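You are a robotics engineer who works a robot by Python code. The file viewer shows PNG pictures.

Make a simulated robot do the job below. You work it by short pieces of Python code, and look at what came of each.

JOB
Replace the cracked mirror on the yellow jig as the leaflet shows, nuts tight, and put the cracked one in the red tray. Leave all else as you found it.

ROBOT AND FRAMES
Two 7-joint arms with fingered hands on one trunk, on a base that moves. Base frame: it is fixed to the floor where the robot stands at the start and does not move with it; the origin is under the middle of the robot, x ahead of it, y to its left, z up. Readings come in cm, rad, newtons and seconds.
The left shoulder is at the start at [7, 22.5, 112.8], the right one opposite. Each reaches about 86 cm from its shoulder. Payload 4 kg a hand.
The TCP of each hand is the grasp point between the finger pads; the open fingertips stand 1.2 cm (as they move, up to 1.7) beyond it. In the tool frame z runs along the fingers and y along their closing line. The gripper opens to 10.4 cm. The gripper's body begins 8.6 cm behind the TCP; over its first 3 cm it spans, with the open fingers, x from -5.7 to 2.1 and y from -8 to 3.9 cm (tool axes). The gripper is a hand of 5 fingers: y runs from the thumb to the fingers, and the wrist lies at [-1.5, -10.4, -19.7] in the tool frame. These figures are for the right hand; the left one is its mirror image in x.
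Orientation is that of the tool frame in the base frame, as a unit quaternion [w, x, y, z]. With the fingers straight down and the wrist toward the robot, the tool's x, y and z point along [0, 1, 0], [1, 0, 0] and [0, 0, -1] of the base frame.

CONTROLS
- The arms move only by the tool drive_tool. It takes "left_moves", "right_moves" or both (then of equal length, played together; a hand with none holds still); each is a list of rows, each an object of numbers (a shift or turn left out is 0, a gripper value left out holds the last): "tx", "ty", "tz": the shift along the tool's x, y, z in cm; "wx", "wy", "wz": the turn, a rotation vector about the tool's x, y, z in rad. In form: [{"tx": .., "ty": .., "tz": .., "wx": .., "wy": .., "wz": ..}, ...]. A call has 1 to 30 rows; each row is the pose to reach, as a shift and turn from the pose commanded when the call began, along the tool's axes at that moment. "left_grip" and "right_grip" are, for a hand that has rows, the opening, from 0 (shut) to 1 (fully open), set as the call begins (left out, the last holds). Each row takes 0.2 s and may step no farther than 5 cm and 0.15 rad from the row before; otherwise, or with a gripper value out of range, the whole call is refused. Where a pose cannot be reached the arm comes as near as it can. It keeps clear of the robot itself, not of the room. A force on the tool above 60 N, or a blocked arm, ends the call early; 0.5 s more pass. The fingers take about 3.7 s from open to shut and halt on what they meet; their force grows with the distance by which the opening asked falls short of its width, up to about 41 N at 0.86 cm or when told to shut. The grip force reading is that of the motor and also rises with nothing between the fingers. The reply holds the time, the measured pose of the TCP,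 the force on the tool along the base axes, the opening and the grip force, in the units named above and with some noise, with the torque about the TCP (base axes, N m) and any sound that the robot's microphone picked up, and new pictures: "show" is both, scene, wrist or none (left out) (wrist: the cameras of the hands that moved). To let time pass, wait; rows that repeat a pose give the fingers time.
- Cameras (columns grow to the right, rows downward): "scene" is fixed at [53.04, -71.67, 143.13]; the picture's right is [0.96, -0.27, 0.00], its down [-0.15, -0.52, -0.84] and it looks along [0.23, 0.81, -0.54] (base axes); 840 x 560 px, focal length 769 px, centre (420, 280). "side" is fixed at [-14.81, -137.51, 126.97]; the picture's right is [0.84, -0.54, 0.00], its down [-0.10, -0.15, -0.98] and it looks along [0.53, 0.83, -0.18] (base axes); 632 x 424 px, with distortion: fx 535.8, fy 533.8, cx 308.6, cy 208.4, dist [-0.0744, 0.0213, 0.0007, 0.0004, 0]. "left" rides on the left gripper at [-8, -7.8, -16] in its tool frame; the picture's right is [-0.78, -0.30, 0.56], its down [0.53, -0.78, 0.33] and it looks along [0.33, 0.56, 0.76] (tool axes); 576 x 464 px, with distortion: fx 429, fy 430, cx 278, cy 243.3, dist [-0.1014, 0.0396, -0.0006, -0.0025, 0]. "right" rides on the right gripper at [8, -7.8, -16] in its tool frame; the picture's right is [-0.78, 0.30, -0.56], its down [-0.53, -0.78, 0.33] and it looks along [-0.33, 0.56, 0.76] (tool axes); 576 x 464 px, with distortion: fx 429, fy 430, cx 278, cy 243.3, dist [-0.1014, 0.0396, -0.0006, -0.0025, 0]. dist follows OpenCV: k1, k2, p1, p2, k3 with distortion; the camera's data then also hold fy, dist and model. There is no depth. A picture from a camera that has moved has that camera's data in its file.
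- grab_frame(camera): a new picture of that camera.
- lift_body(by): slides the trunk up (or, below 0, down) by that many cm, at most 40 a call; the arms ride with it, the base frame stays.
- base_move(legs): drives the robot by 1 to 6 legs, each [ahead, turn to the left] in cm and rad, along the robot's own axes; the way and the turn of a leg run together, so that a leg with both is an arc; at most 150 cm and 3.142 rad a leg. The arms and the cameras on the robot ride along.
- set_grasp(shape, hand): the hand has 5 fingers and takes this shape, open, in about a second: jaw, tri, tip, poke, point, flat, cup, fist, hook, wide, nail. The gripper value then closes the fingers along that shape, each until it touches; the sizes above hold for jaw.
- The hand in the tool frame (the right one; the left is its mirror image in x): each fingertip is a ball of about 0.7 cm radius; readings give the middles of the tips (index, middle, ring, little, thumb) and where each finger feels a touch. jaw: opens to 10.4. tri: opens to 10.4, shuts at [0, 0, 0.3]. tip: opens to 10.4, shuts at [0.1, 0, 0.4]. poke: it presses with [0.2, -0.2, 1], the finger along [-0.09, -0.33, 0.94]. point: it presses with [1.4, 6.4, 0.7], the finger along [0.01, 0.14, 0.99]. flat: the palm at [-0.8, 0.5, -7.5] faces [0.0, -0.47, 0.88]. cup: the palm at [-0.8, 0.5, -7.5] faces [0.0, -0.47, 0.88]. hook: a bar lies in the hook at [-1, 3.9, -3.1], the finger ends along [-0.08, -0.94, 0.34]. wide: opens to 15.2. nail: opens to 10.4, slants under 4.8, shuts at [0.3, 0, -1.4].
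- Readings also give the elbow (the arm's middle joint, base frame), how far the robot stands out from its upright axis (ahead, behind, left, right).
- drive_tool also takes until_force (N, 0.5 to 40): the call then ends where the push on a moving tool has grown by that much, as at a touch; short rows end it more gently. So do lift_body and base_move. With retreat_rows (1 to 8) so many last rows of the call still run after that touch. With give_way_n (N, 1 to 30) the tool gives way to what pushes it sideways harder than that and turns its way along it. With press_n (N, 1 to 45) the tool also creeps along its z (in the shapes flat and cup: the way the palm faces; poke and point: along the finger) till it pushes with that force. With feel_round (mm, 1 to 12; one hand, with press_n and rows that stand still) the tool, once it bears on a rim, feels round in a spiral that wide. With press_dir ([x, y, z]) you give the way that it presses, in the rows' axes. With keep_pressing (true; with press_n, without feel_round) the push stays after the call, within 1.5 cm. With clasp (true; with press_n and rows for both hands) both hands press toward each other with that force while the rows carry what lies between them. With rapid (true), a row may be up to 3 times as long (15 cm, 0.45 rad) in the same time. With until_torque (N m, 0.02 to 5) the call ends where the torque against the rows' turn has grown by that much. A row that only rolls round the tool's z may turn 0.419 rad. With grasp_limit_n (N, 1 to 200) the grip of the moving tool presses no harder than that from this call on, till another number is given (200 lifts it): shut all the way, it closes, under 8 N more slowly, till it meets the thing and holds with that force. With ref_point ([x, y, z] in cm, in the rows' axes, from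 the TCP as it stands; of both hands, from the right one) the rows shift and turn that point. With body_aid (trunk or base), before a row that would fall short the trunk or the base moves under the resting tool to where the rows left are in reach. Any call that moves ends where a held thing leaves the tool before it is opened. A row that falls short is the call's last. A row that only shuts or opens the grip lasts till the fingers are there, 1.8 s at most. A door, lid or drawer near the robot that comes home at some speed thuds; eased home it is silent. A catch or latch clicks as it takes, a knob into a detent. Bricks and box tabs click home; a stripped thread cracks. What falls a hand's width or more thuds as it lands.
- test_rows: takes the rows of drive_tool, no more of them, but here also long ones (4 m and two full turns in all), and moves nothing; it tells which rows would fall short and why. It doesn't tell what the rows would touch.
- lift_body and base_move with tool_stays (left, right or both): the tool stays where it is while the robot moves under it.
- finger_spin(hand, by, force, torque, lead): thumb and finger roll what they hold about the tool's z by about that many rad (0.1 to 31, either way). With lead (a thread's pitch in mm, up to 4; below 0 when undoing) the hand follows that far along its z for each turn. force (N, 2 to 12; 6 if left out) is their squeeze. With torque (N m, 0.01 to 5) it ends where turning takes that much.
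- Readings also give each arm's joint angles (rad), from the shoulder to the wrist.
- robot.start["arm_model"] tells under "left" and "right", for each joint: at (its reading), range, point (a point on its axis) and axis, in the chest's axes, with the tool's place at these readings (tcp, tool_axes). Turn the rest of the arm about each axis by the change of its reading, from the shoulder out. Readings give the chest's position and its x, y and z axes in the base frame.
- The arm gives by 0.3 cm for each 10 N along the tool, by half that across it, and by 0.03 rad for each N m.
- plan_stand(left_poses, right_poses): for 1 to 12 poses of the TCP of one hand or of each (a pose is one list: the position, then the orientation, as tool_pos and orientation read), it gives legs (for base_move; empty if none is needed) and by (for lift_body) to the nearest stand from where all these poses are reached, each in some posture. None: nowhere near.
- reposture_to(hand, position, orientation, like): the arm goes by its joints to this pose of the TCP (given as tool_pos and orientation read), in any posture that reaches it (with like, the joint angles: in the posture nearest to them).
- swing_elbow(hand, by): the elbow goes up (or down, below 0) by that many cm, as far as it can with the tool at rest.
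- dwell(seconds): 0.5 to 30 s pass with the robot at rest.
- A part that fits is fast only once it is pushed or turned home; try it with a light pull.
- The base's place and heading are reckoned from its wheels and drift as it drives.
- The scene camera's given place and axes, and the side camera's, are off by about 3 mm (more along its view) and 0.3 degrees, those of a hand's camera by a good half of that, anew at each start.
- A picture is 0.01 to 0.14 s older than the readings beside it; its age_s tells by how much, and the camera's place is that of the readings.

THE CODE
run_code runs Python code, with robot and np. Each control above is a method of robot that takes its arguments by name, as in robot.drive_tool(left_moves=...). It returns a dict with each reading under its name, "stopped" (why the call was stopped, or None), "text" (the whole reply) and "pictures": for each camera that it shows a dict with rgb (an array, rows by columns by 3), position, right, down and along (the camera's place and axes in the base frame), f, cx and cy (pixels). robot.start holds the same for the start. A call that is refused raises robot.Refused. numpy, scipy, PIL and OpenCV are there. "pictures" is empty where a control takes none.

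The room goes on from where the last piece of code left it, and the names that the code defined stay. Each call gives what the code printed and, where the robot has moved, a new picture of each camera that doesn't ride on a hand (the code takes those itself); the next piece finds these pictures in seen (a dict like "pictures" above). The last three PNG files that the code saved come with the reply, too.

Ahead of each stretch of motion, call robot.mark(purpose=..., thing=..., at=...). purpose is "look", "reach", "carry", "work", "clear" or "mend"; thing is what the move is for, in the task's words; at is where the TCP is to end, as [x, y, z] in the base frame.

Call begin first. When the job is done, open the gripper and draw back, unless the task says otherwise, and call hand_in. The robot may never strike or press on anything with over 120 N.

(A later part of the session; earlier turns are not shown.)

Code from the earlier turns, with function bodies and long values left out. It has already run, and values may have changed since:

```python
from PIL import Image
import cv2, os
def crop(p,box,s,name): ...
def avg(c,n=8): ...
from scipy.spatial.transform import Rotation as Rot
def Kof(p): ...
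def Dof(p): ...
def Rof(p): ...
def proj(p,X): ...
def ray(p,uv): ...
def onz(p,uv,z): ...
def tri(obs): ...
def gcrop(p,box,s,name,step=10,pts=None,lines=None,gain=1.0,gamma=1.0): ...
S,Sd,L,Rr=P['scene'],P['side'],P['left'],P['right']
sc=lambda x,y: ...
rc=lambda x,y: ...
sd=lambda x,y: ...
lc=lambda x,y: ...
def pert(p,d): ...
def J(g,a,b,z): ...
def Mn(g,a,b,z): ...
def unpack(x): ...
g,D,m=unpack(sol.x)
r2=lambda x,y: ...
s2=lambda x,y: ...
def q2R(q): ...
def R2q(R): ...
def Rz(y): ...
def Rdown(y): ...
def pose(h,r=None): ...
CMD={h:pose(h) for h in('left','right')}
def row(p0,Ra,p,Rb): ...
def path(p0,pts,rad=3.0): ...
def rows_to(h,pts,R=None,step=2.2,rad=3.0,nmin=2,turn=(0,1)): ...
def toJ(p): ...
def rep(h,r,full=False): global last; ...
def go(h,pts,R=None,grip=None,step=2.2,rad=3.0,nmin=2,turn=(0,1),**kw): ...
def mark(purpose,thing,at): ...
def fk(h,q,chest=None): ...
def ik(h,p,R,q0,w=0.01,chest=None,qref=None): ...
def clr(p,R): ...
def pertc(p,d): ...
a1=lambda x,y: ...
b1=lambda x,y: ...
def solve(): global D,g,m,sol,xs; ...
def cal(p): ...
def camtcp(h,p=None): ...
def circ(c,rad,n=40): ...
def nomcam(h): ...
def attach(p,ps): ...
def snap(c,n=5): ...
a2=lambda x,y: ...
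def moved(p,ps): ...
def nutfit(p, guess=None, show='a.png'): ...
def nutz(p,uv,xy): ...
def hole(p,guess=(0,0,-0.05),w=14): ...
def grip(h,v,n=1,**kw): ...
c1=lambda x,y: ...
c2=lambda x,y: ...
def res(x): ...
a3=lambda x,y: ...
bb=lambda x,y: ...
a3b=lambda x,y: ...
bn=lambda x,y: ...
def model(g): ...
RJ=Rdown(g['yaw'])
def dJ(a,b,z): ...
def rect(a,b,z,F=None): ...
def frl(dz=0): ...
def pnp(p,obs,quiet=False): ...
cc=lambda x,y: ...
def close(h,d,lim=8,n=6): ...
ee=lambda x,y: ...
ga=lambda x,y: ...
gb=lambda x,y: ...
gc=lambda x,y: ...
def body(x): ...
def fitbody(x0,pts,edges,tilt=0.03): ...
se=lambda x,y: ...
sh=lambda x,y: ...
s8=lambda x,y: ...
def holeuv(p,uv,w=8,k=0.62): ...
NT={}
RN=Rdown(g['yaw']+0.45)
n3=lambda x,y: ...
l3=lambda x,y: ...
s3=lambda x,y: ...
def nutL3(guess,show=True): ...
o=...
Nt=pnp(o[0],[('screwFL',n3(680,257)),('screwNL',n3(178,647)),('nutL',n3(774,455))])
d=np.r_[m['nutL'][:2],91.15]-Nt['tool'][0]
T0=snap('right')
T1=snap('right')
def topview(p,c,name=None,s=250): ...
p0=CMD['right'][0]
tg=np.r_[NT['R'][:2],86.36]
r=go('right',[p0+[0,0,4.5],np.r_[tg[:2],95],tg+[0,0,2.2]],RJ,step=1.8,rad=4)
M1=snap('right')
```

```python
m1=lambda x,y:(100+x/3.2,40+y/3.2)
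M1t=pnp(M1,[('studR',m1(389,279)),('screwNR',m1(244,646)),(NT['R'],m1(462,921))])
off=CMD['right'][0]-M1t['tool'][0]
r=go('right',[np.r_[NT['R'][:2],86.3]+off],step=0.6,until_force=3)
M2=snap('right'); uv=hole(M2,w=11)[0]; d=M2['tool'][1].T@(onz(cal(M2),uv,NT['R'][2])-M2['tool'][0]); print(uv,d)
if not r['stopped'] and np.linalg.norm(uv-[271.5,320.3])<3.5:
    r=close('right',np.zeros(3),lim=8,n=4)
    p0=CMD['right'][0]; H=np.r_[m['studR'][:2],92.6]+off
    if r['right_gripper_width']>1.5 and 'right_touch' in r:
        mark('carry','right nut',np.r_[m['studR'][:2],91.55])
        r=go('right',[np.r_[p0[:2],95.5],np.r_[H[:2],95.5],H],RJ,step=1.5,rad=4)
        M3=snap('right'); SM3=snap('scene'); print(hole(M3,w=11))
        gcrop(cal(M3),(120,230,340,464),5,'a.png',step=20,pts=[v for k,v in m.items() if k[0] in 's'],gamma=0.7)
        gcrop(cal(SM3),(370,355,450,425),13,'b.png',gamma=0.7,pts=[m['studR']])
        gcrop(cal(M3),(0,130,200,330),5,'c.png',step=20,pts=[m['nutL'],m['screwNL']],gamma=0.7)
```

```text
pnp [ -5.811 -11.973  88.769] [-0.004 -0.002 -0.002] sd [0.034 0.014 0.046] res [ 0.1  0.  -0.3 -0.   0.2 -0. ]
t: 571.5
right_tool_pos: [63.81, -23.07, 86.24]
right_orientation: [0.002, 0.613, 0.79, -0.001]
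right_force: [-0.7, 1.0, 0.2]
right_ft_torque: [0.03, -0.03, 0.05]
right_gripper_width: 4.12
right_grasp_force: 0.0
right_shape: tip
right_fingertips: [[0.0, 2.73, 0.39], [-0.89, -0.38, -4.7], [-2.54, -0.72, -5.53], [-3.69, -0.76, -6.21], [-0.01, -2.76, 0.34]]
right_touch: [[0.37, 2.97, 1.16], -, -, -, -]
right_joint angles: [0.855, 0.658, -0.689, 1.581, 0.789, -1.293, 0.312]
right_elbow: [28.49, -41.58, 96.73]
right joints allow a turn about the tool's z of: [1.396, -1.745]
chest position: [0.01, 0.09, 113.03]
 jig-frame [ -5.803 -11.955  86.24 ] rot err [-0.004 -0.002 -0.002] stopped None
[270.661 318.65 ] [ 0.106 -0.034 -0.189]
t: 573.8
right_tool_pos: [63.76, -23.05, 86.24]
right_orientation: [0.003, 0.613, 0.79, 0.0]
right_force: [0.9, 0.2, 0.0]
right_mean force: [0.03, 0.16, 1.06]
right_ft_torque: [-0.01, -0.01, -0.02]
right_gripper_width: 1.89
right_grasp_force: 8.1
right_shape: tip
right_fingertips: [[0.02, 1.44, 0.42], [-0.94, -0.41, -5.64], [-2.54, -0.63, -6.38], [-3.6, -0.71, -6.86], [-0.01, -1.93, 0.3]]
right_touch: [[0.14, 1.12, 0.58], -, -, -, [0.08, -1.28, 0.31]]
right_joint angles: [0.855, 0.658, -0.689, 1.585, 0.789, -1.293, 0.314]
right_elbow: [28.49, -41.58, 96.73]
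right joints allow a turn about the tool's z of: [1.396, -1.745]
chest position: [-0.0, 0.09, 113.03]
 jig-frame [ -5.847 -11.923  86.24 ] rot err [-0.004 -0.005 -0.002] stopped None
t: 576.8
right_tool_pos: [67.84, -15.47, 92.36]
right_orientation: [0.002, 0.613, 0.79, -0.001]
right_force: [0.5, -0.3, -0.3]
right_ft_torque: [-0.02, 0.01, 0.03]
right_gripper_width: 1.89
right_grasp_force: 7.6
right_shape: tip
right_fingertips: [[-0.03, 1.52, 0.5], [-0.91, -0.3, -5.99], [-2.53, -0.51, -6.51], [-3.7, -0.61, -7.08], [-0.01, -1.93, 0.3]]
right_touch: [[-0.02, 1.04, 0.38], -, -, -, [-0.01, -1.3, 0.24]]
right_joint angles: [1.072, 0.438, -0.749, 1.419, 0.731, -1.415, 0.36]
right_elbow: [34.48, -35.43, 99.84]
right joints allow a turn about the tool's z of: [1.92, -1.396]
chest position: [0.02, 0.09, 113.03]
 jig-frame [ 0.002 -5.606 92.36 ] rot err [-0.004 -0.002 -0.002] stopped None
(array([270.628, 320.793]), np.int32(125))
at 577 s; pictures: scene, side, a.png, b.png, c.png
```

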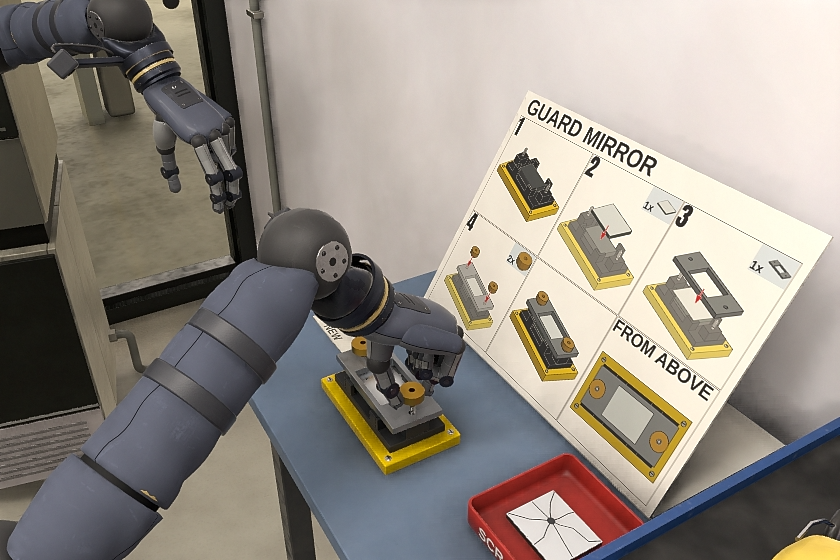

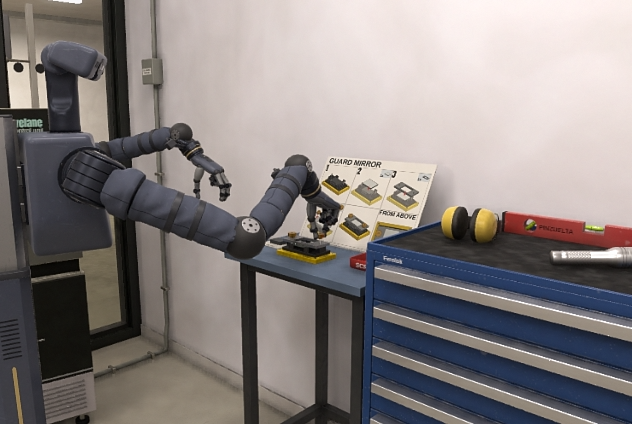

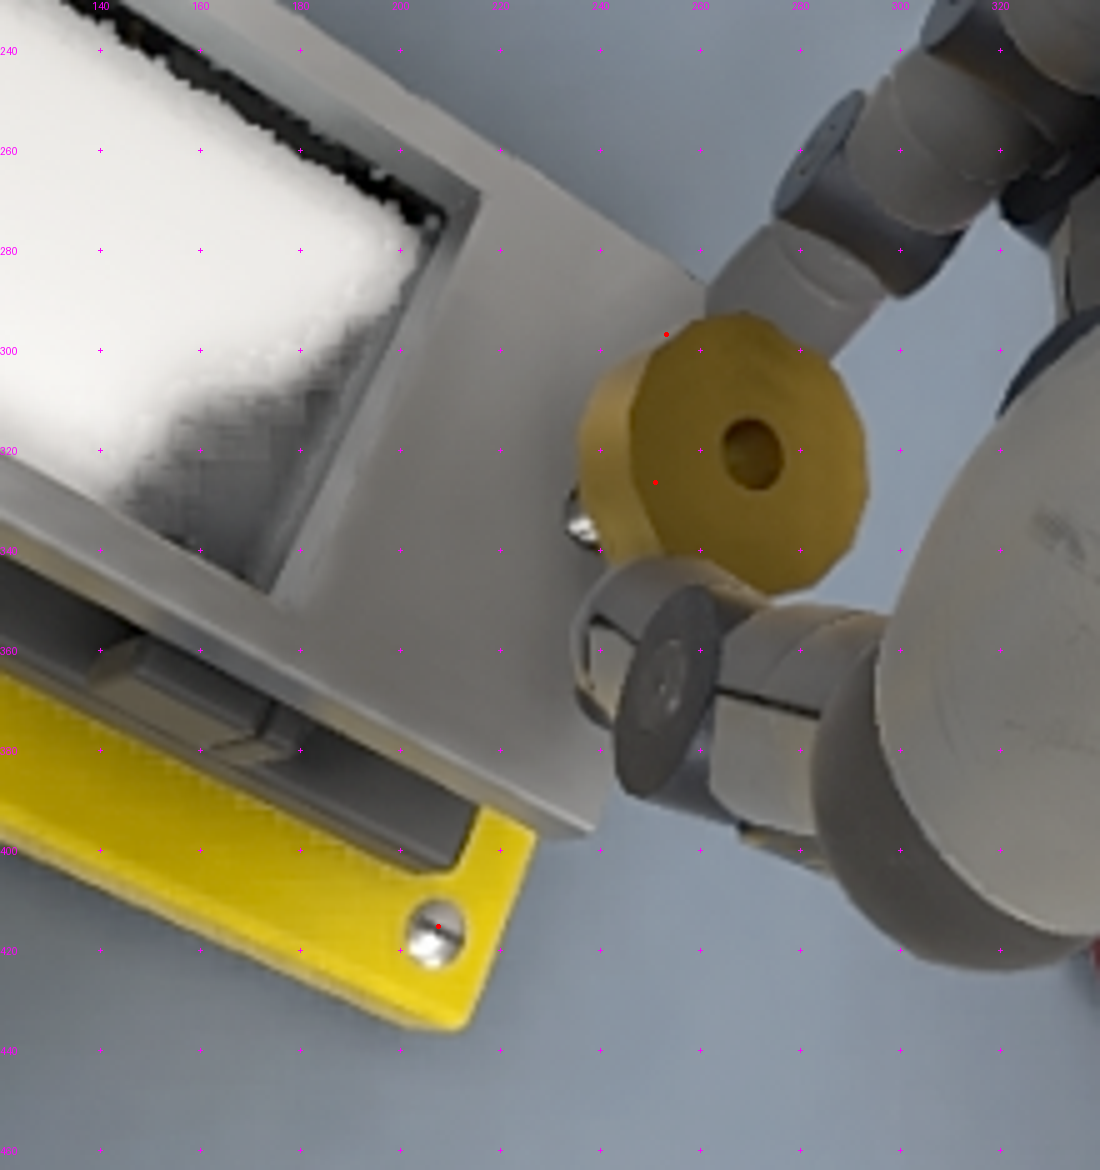

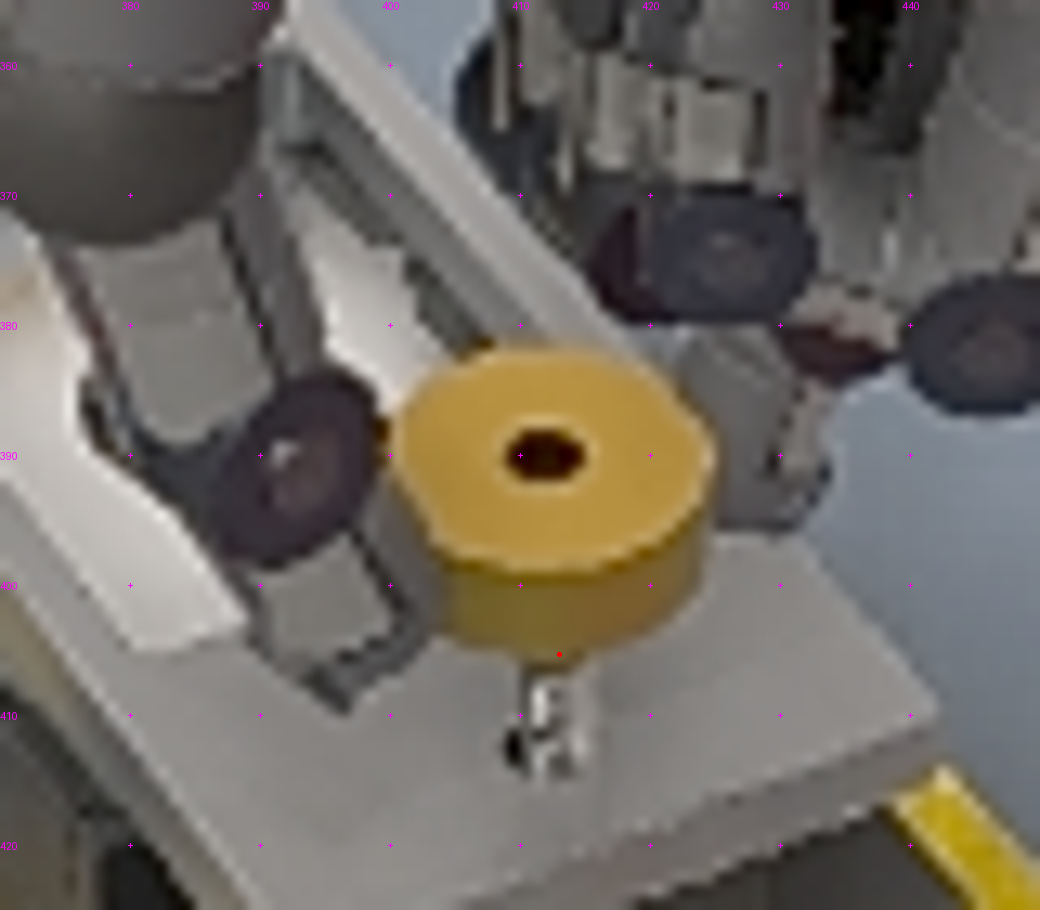

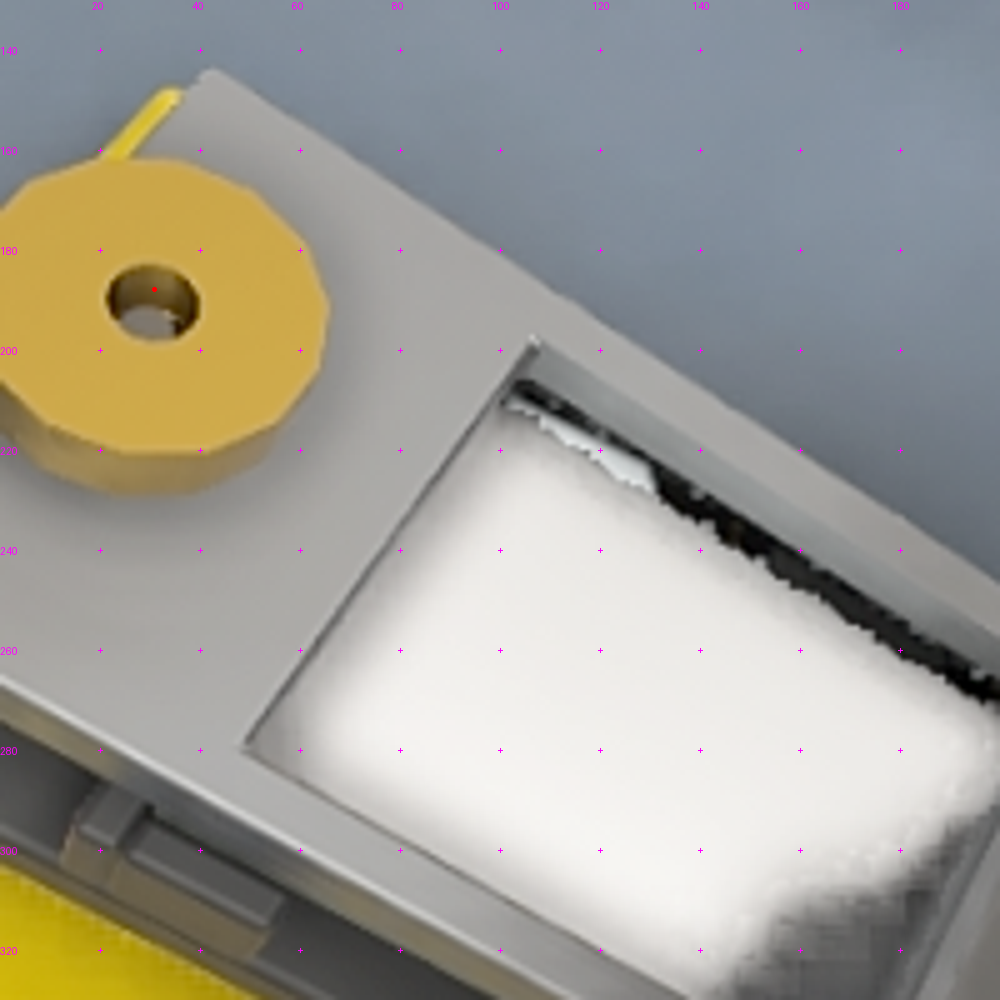

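```python
M3t=pnp(M3,[('screwNR',n3(435,934)),('nutL',(153/5,130+303/5))])
Xn,e=tri([(cal(M3t),n3(752,454)),(cal(SM3),(370+545/13,355+455/13))]); print(toJ(Xn),e,toJ(m['studR']),'in tool',M3t['tool'][1].T@(Xn-M3t['tool'][0]))
d=np.r_[(m['studR']-Xn)[:2],0]; print(d)
def nutR2(z):
    Nn=snap('right'); Sn=snap('scene'); us=holeuv(Sn,proj(cal(Sn),np.r_[m['studR'][:2],z])[0],5)
    zz=nutz(Sn,us,m['studR']); print('nut top z',zz,'at start',nutz(S,holeuv(S,proj(cal(S),m['nutR'])[0],5),m['studR']),hole(Nn,w=11))
    c=np.r_[m['studR'][:2],zz[0]]
    gcrop(cal(Nn),(120,230,340,464),5,'a.png',step=20,pts=[v for k,v in m.items() if k[0] in 's'],gamma=0.7)
    gcrop(cal(Sn),(370,355,450,425),13,'b.png',gamma=0.7,lines=[circ(c,1.27),circ(c,0.32)])
    return Nn,Sn,zz[0]
if np.linalg.norm(d)<0.35:
    p1=CMD['right'][0]+d
    r=go('right',[p1-[0,0,0.1],p1-[0,0,Xn[2]-91.3]],step=0.13,rad=0.05,until_force=2.2)
    o=nutR2(pose('right')[0][2]+0.1)
```

```text
pnp [ 0.068 -5.566 92.444] [-0.004 -0.002 -0.002] sd [0.025 0.02  0.044] res [ 0.1 -0.  -0.1 -0.1]
[-0.062 -5.48  92.641] [[0.1, -0.1], [-0.2, 0.1]] [ 0.    -5.595 90.687] in tool [ 0.086 -0.129 -0.197]
[ 0.088 -0.096  0.   ]
t: 579.5
right_tool_pos: [67.94, -15.57, 91.39]
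right_orientation: [0.002, 0.613, 0.79, -0.001]
right_force: [0.0, -0.3, 1.4]
right_ft_torque: [0.02, -0.01, 0.02]
right_gripper_width: 1.89
right_grasp_force: 7.3
right_shape: tip
right_fingertips: [[0.07, 1.59, 0.4], [-0.91, -0.3, -5.99], [-2.43, -0.41, -6.56], [-3.7, -0.61, -7.08], [0.14, -1.82, 0.37]]
right_touch: [[0.04, 1.15, 0.38], -, -, -, [0.05, -1.3, 0.34]]
right_joint angles: [1.052, 0.44, -0.75, 1.415, 0.724, -1.395, 0.356]
right_elbow: [34.35, -35.3, 99.37]
right joints allow a turn about the tool's z of: [1.92, -1.396]
chest position: [-0.0, 0.08, 113.02]
stopped in row 11 (right hand): the force on the tool changed by as much as was asked; the commanded pose now lies on the row's line, as far along as the tool got
 jig-frame [ 0.073 -5.728 91.39 ] rot err [-0.004 -0.002 -0.002] stopped stopped in row 11 (right hand): the force on the tool changed by as much as was asked; the commanded pose now lies on the row's line, as far along as the tool got
nut top z (np.float64(91.57969896142875), array([-0.107,  0.001])) at start (np.float64(91.1845369650014), array([-0.087,  0.001])) (array([270.484, 319.273]), np.int32(142))
at 579 s; pictures: scene, side, a.png, b.png
```

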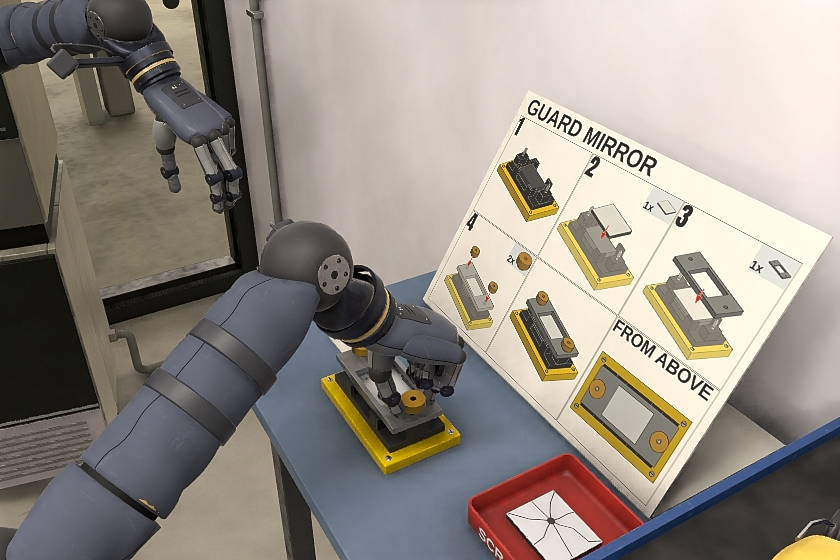

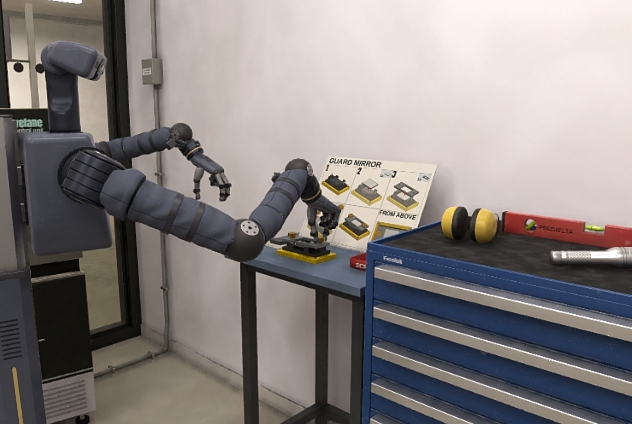

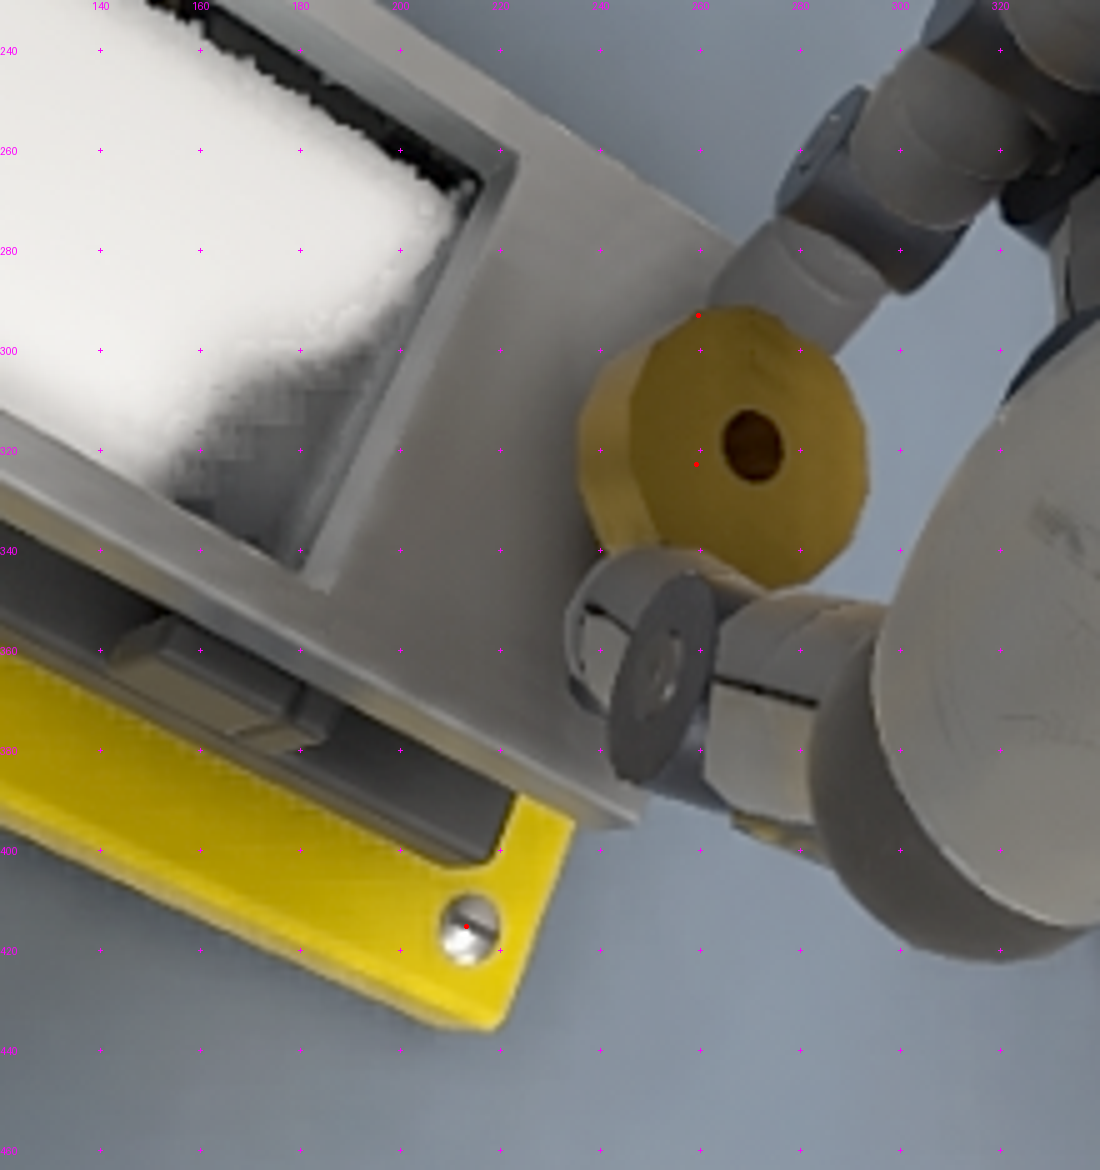

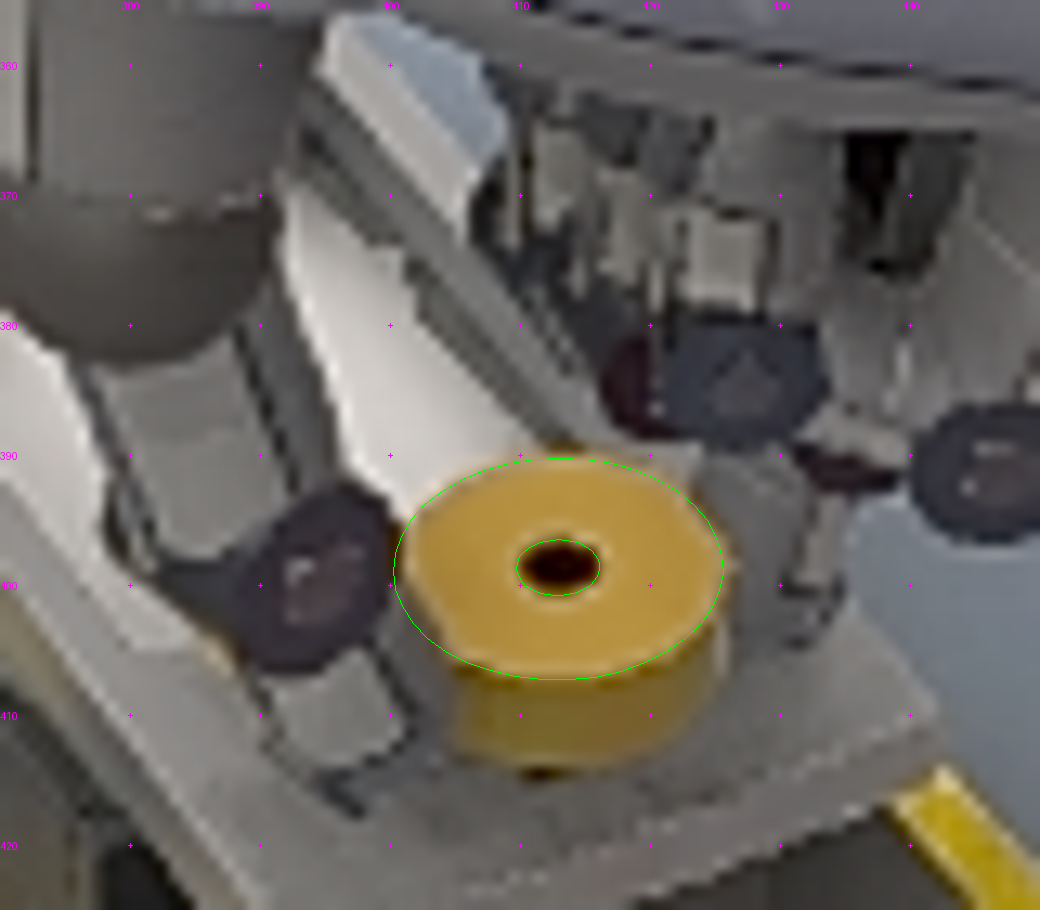

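```python
mark('work','right nut',np.r_[m['studR'][:2],91.1])
r=robot.finger_spin(hand='right',by=31,force=8,lead=0.75,torque=0.12); rep('right',r)
o=nutR2(91.25)
```

```text
t: 638.8
right_tool_pos: [67.9, -15.65, 91.05]
right_orientation: [0.002, 0.613, 0.79, -0.001]
right_force: [-0.2, 0.3, -0.4]
right_ft_torque: [0.0, 0.01, 0.0]
right_gripper_width: 2.81
right_grasp_force: 0.1
right_shape: tip
right_fingertips: [[0.02, 2.0, 0.46], [-0.9, -0.37, -5.1], [-2.48, -0.49, -6.03], [-3.61, -0.69, -6.57], [0.08, -2.18, 0.35]]
right_joint angles: [1.047, 0.442, -0.752, 1.415, 0.721, -1.389, 0.356]
right_elbow: [34.19, -35.18, 98.79]
chest position: [0.01, 0.07, 113.03]
fingers rolled: 22.235
strokes: 30
 jig-frame [ 0.015 -5.795 91.05 ] rot err [-0.004 -0.002 -0.002] stopped None
nut top z (np.float64(91.18057996109701), array([-0.074,  0.001])) at start (np.float64(91.1845369650014), array([-0.087,  0.001])) (array([269.374, 318.852]), np.int32(126))
at 639 s; pictures: scene, side, a.png, b.png
```

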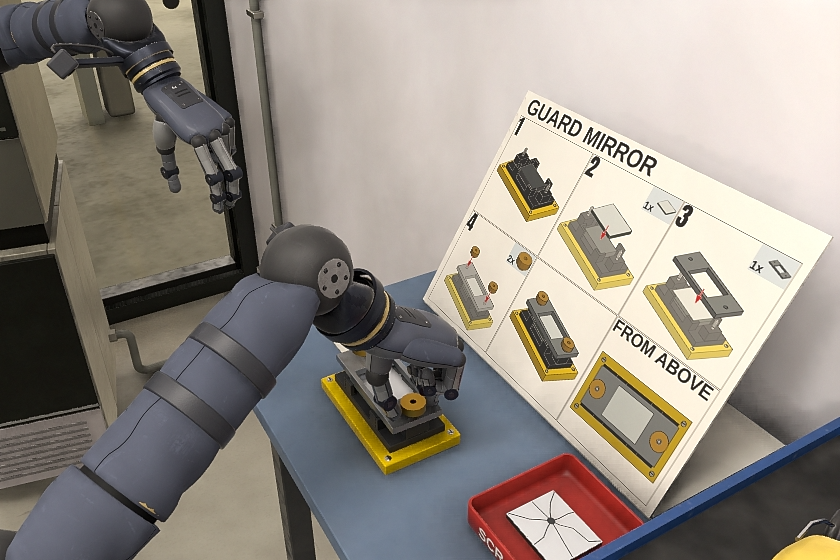

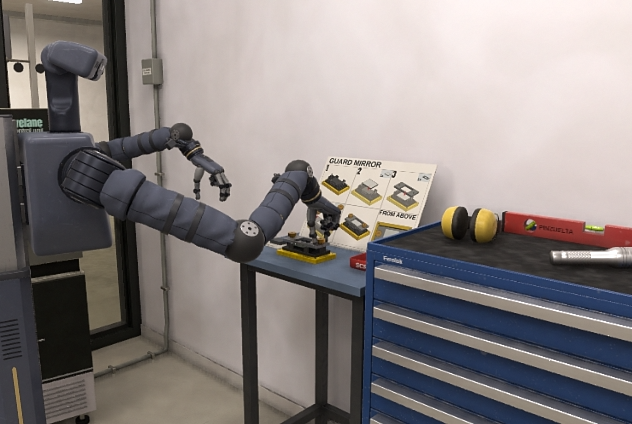

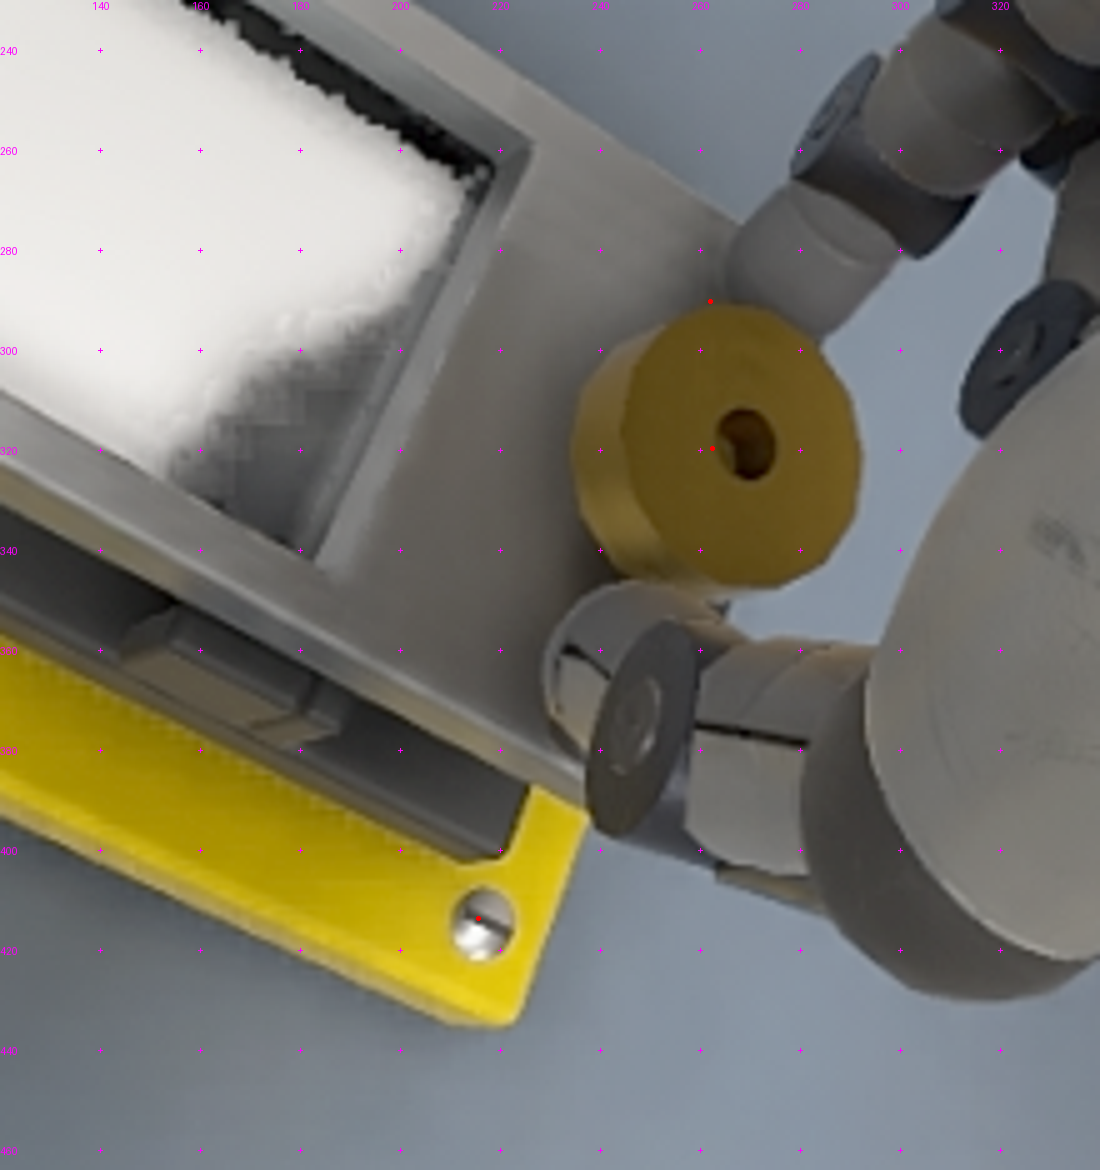

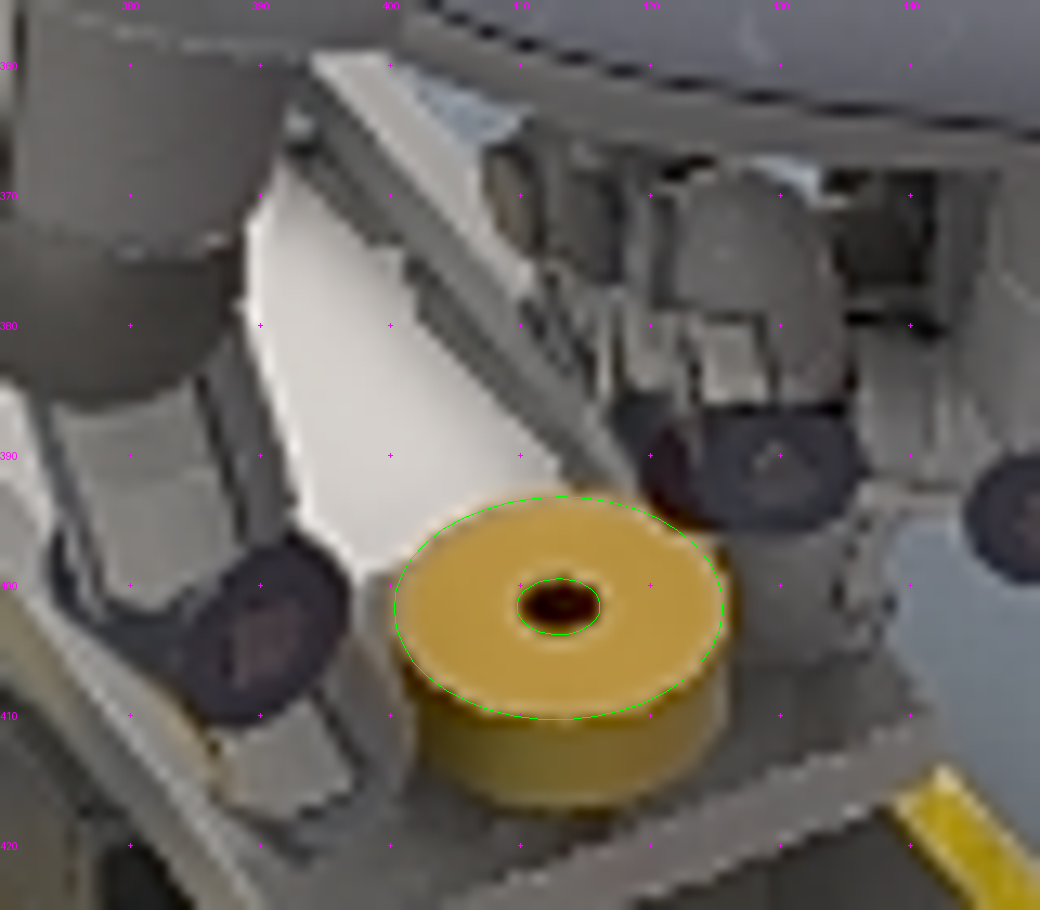

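```python
CMD['right']=(pose('right')[0],RJ)
Nt=pnp(o[0],[('screwNR',n3(483,924)),('nutR',n3(745,444))])
d=np.r_[m['nutR'][:2],91.12]-Nt['tool'][0]+RJ@np.array([0,0.04,0]); print(d)
r=close('right',d,lim=14,n=5); TV=[snap('right')]; log=[(0,r['right_ft_torque'][2])]
def yawnow(): return -Rot.from_matrix(pose('right')[1]@RJ.T).as_rotvec()[2]
for i in range(5):
    tq=max(0,log[-1][1]) if i else 0
    if tq>0.19: break
    r=robot.drive_tool(right_moves=[dict(wz=0.064*k) for k in range(1,6)],until_torque=float(max(0.03,0.21-tq))); last=r
    TV.append(snap('right')); log.append((yawnow(),r['right_ft_torque'][2])); print(log[-1],r['right_force'],r.get('right_touch'),r['stopped'],[l for l in r['text'].split('\n') if 'sound' in l or 'heard' in l])
    if r['stopped']: break
ims=[topview(p,m['nutR'],s=120) for p in TV]
while len(ims)<6: ims.append(ims[0]*0)
Image.fromarray(np.concatenate([np.concatenate(ims[:3],1),np.concatenate(ims[3:],1)],0)).save('a.png'); rep('right',r)
```

```text
pnp [ 0.047 -5.737 91.073] [-0.003 -0.002 -0.003] sd [0.039 0.032 0.077] res [-0.2 -0.   0.2 -0. ]
[-0.043  0.136  0.047]
t: 640.3
right_tool_pos: [68.0, -15.3, 91.17]
right_orientation: [0.002, 0.613, 0.79, -0.001]
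right_force: [0.8, -0.7, -0.7]
right_mean force: [0.76, -0.58, 0.03]
right_ft_torque: [0.01, -0.01, -0.02]
right_gripper_width: 2.28
right_grasp_force: 6.5
right_shape: tip
right_fingertips: [[0.0, 1.73, 0.36], [-0.79, -0.34, -5.49], [-2.52, -0.65, -6.29], [-3.63, -0.79, -6.88], [0.04, -1.9, 0.32]]
right_touch: [[0.06, 1.2, 0.39], -, -, -, [-0.17, -1.43, 0.28]]
right_joint angles: [1.047, 0.436, -0.754, 1.415, 0.719, -1.393, 0.361]
right_elbow: [34.18, -35.07, 99.34]
right joints allow a turn about the tool's z of: [1.92, -1.396]
chest position: [0.02, 0.08, 113.03]
 jig-frame [ 0.199 -5.482 91.17 ] rot err [-0.004 -0.002 -0.002] stopped None
(np.float64(0.3209769997433307), 0.04) [1.9, -1.0, -0.7] [[0.12, 1.1, 0.39], None, None, None, [-0.16, -1.36, 0.22]] None []
(np.float64(0.640136226800794), 0.24) [2.0, -0.9, -0.9] [[-0.11, 1.07, 0.39], None, None, None, [-0.15, -1.24, 0.26]] None []
t: 643.6
right_tool_pos: [67.94, -15.42, 91.17]
right_orientation: [0.001, 0.83, 0.558, 0.002]
right_force: [2.0, -0.9, -0.9]
right_ft_torque: [0.02, -0.01, 0.24]
right_gripper_width: 1.92
right_grasp_force: 13.8
right_shape: tip
right_fingertips: [[-0.04, 1.55, 0.39], [-0.78, -0.26, -5.9], [-2.49, -0.34, -6.49], [-3.73, -0.56, -7.0], [-0.26, -1.78, 0.24]]
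right_touch: [[-0.11, 1.07, 0.39], -, -, -, [-0.15, -1.24, 0.26]]
right_joint angles: [1.061, 0.307, -0.789, 1.401, 0.34, -1.674, 0.972]
right_elbow: [35.16, -31.44, 98.93]
right joints allow a turn about the tool's z of: [1.222, -2.094]
chest position: [0.05, 0.09, 113.03]
 jig-frame [ 0.111 -5.583 91.17 ] rot err [ 0.002 -0.004 -0.64 ] stopped None
at 644 s; pictures: scene, side, a.png
```

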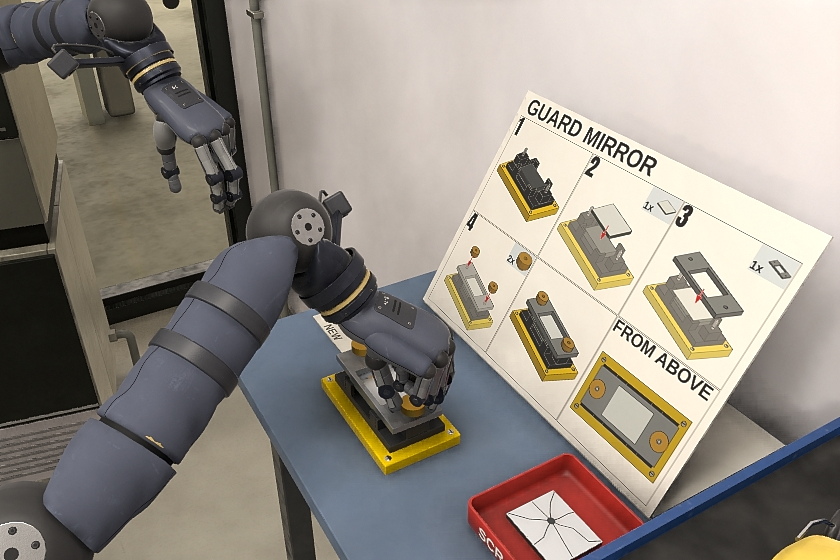

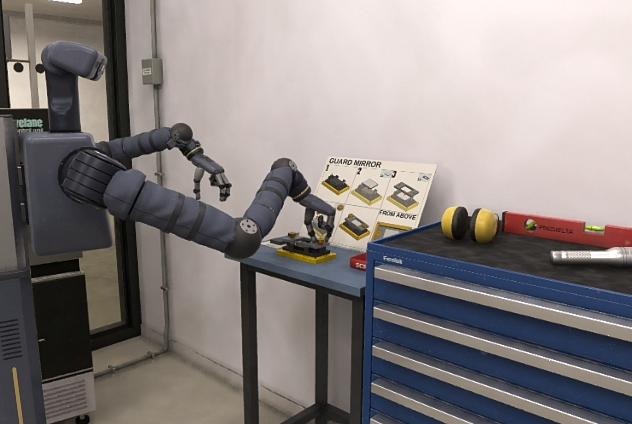

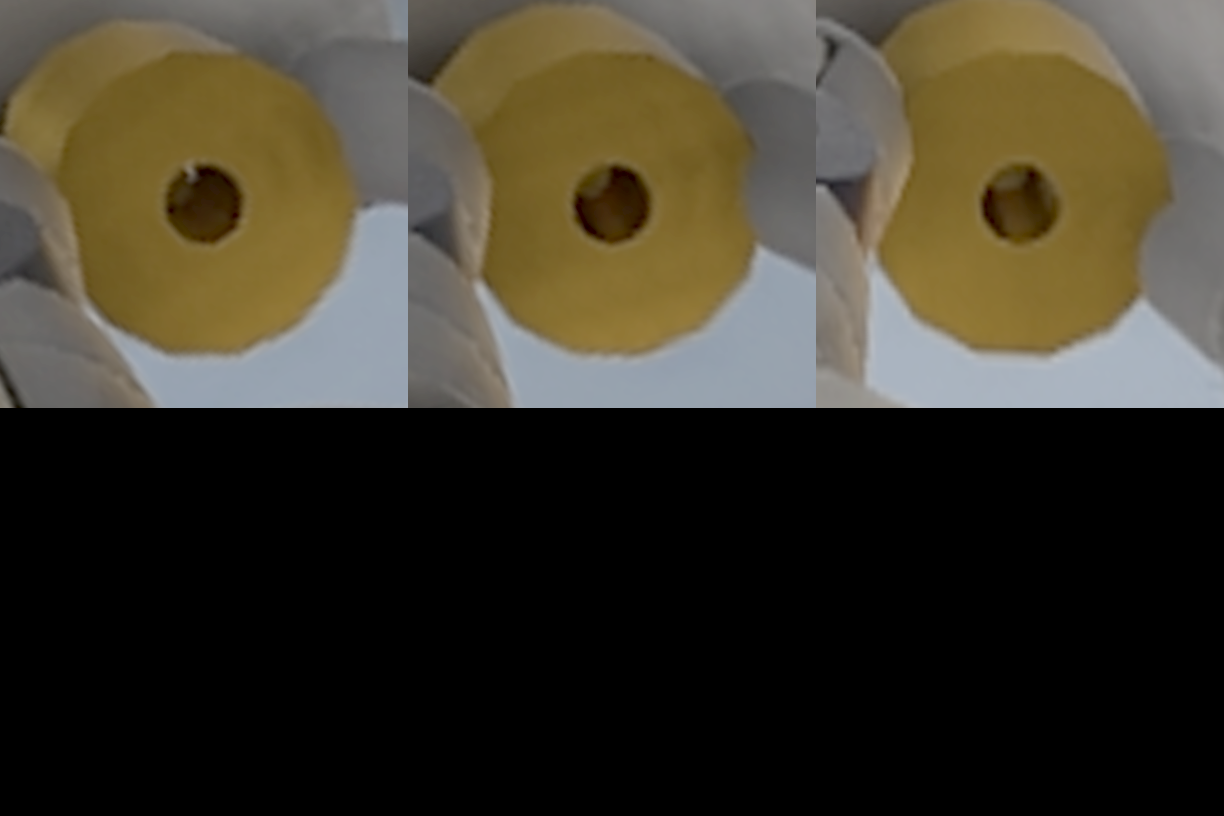

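```python
CMD['right']=pose('right'); p0=CMD['right'][0]; END=J(g,-17,-8,103)
mark('clear','right nut',END)
r=grip('right',0.45)
Z0=snap('right')
pts=[p0+[0,0,6],END]
t=robot.test_rows(right_moves=rows_to('right',pts,Rdown(g['yaw']-0.1),step=1.8,rad=4)[0])['text']; print(t)
r=go('right',pts,Rdown(g['yaw']-0.1),step=1.8,rad=4,grip=1.0,turn=(0.15,1))
SZ=snap('scene',8); DZ=snap('side',8); RZ=snap('right')
im=np.concatenate([np.array(Image.fromarray(p['rgb']).crop((310,290,470,480)).resize((800,950),Image.BICUBIC)) for p in(S,SZ)],1); Image.fromarray(im).save('a.png')
gcrop(RZ,(0,0,576,464),2,'b.png',step=0)
im=np.concatenate([np.array(Image.fromarray(p['rgb']).crop((255,220,375,280)).resize((1080,540),Image.BICUBIC)) for p in(Sd,DZ)],0); Image.fromarray(im).save('c.png')
for k in('nutL','nutR'): print(k,[round(nutz(p,holeuv(p,proj(cal(p),m[k])[0],5),m[k])[0],3) for p in(S,SZ)])
```

```text
t: 645.1
right_tool_pos: [67.93, -15.39, 91.25]
right_orientation: [0.002, 0.831, 0.556, 0.002]
right_force: [-0.1, 0.7, 0.3]
right_mean force: [0.91, 0.01, 0.3]
right_ft_torque: [0.0, 0.02, -0.03]
right_gripper_width: 4.65
right_grasp_force: 0.1
right_shape: tip
right_fingertips: [[0.01, 3.0, 0.4], [-0.95, -0.36, -4.77], [-2.44, -0.66, -5.53], [-3.61, -0.75, -6.21], [-0.03, -3.08, 0.31]]
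right_joint angles: [1.059, 0.305, -0.789, 1.4, 0.339, -1.677, 0.976]
right_elbow: [35.16, -31.44, 98.93]
right joints allow a turn about the tool's z of: [1.222, -2.094]
chest position: [0.01, 0.09, 113.03]
 jig-frame [ 0.109 -5.551 91.25 ] rot err [ 0.001 -0.006 -0.645] stopped None
every row is in reach
right fingertips at the last pose, as now bent (base frame): [[54.9, -21.5, 102.7], [51.7, -22.9, 107.9], [51.7, -24.5, 108.7], [51.7, -25.7, 109.3], [48.8, -22.4, 102.8]]
t: 648.0
right_tool_pos: [51.98, -21.88, 102.99]
right_orientation: [0.0, 0.651, 0.759, -0.004]
right_force: [-0.8, 0.1, -0.6]
right_ft_torque: [0.0, 0.01, -0.01]
right_gripper_width: 9.28
right_grasp_force: 0.1
right_shape: tip
right_fingertips: [[0.05, 5.37, 0.32], [-0.88, -0.41, -4.77], [-2.44, -0.66, -5.53], [-3.61, -0.75, -6.21], [0.01, -5.89, 0.1]]
right_joint angles: [1.107, 0.826, -0.646, 2.068, 1.028, -1.766, 0.714]
right_elbow: [28.5, -45.96, 104.16]
right joints allow a turn about the tool's z of: [2.618, -3.491]
chest position: [0.02, -0.01, 113.2]
 jig-frame [-16.958  -7.84  102.99 ] rot err [-0.006  0.005 -0.1  ] stopped None
nutL [np.float64(91.215), np.float64(91.215)]
nutR [np.float64(91.185), np.float64(91.181)]
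at 661 s; pictures: scene, side, a.png, b.png, c.png
```

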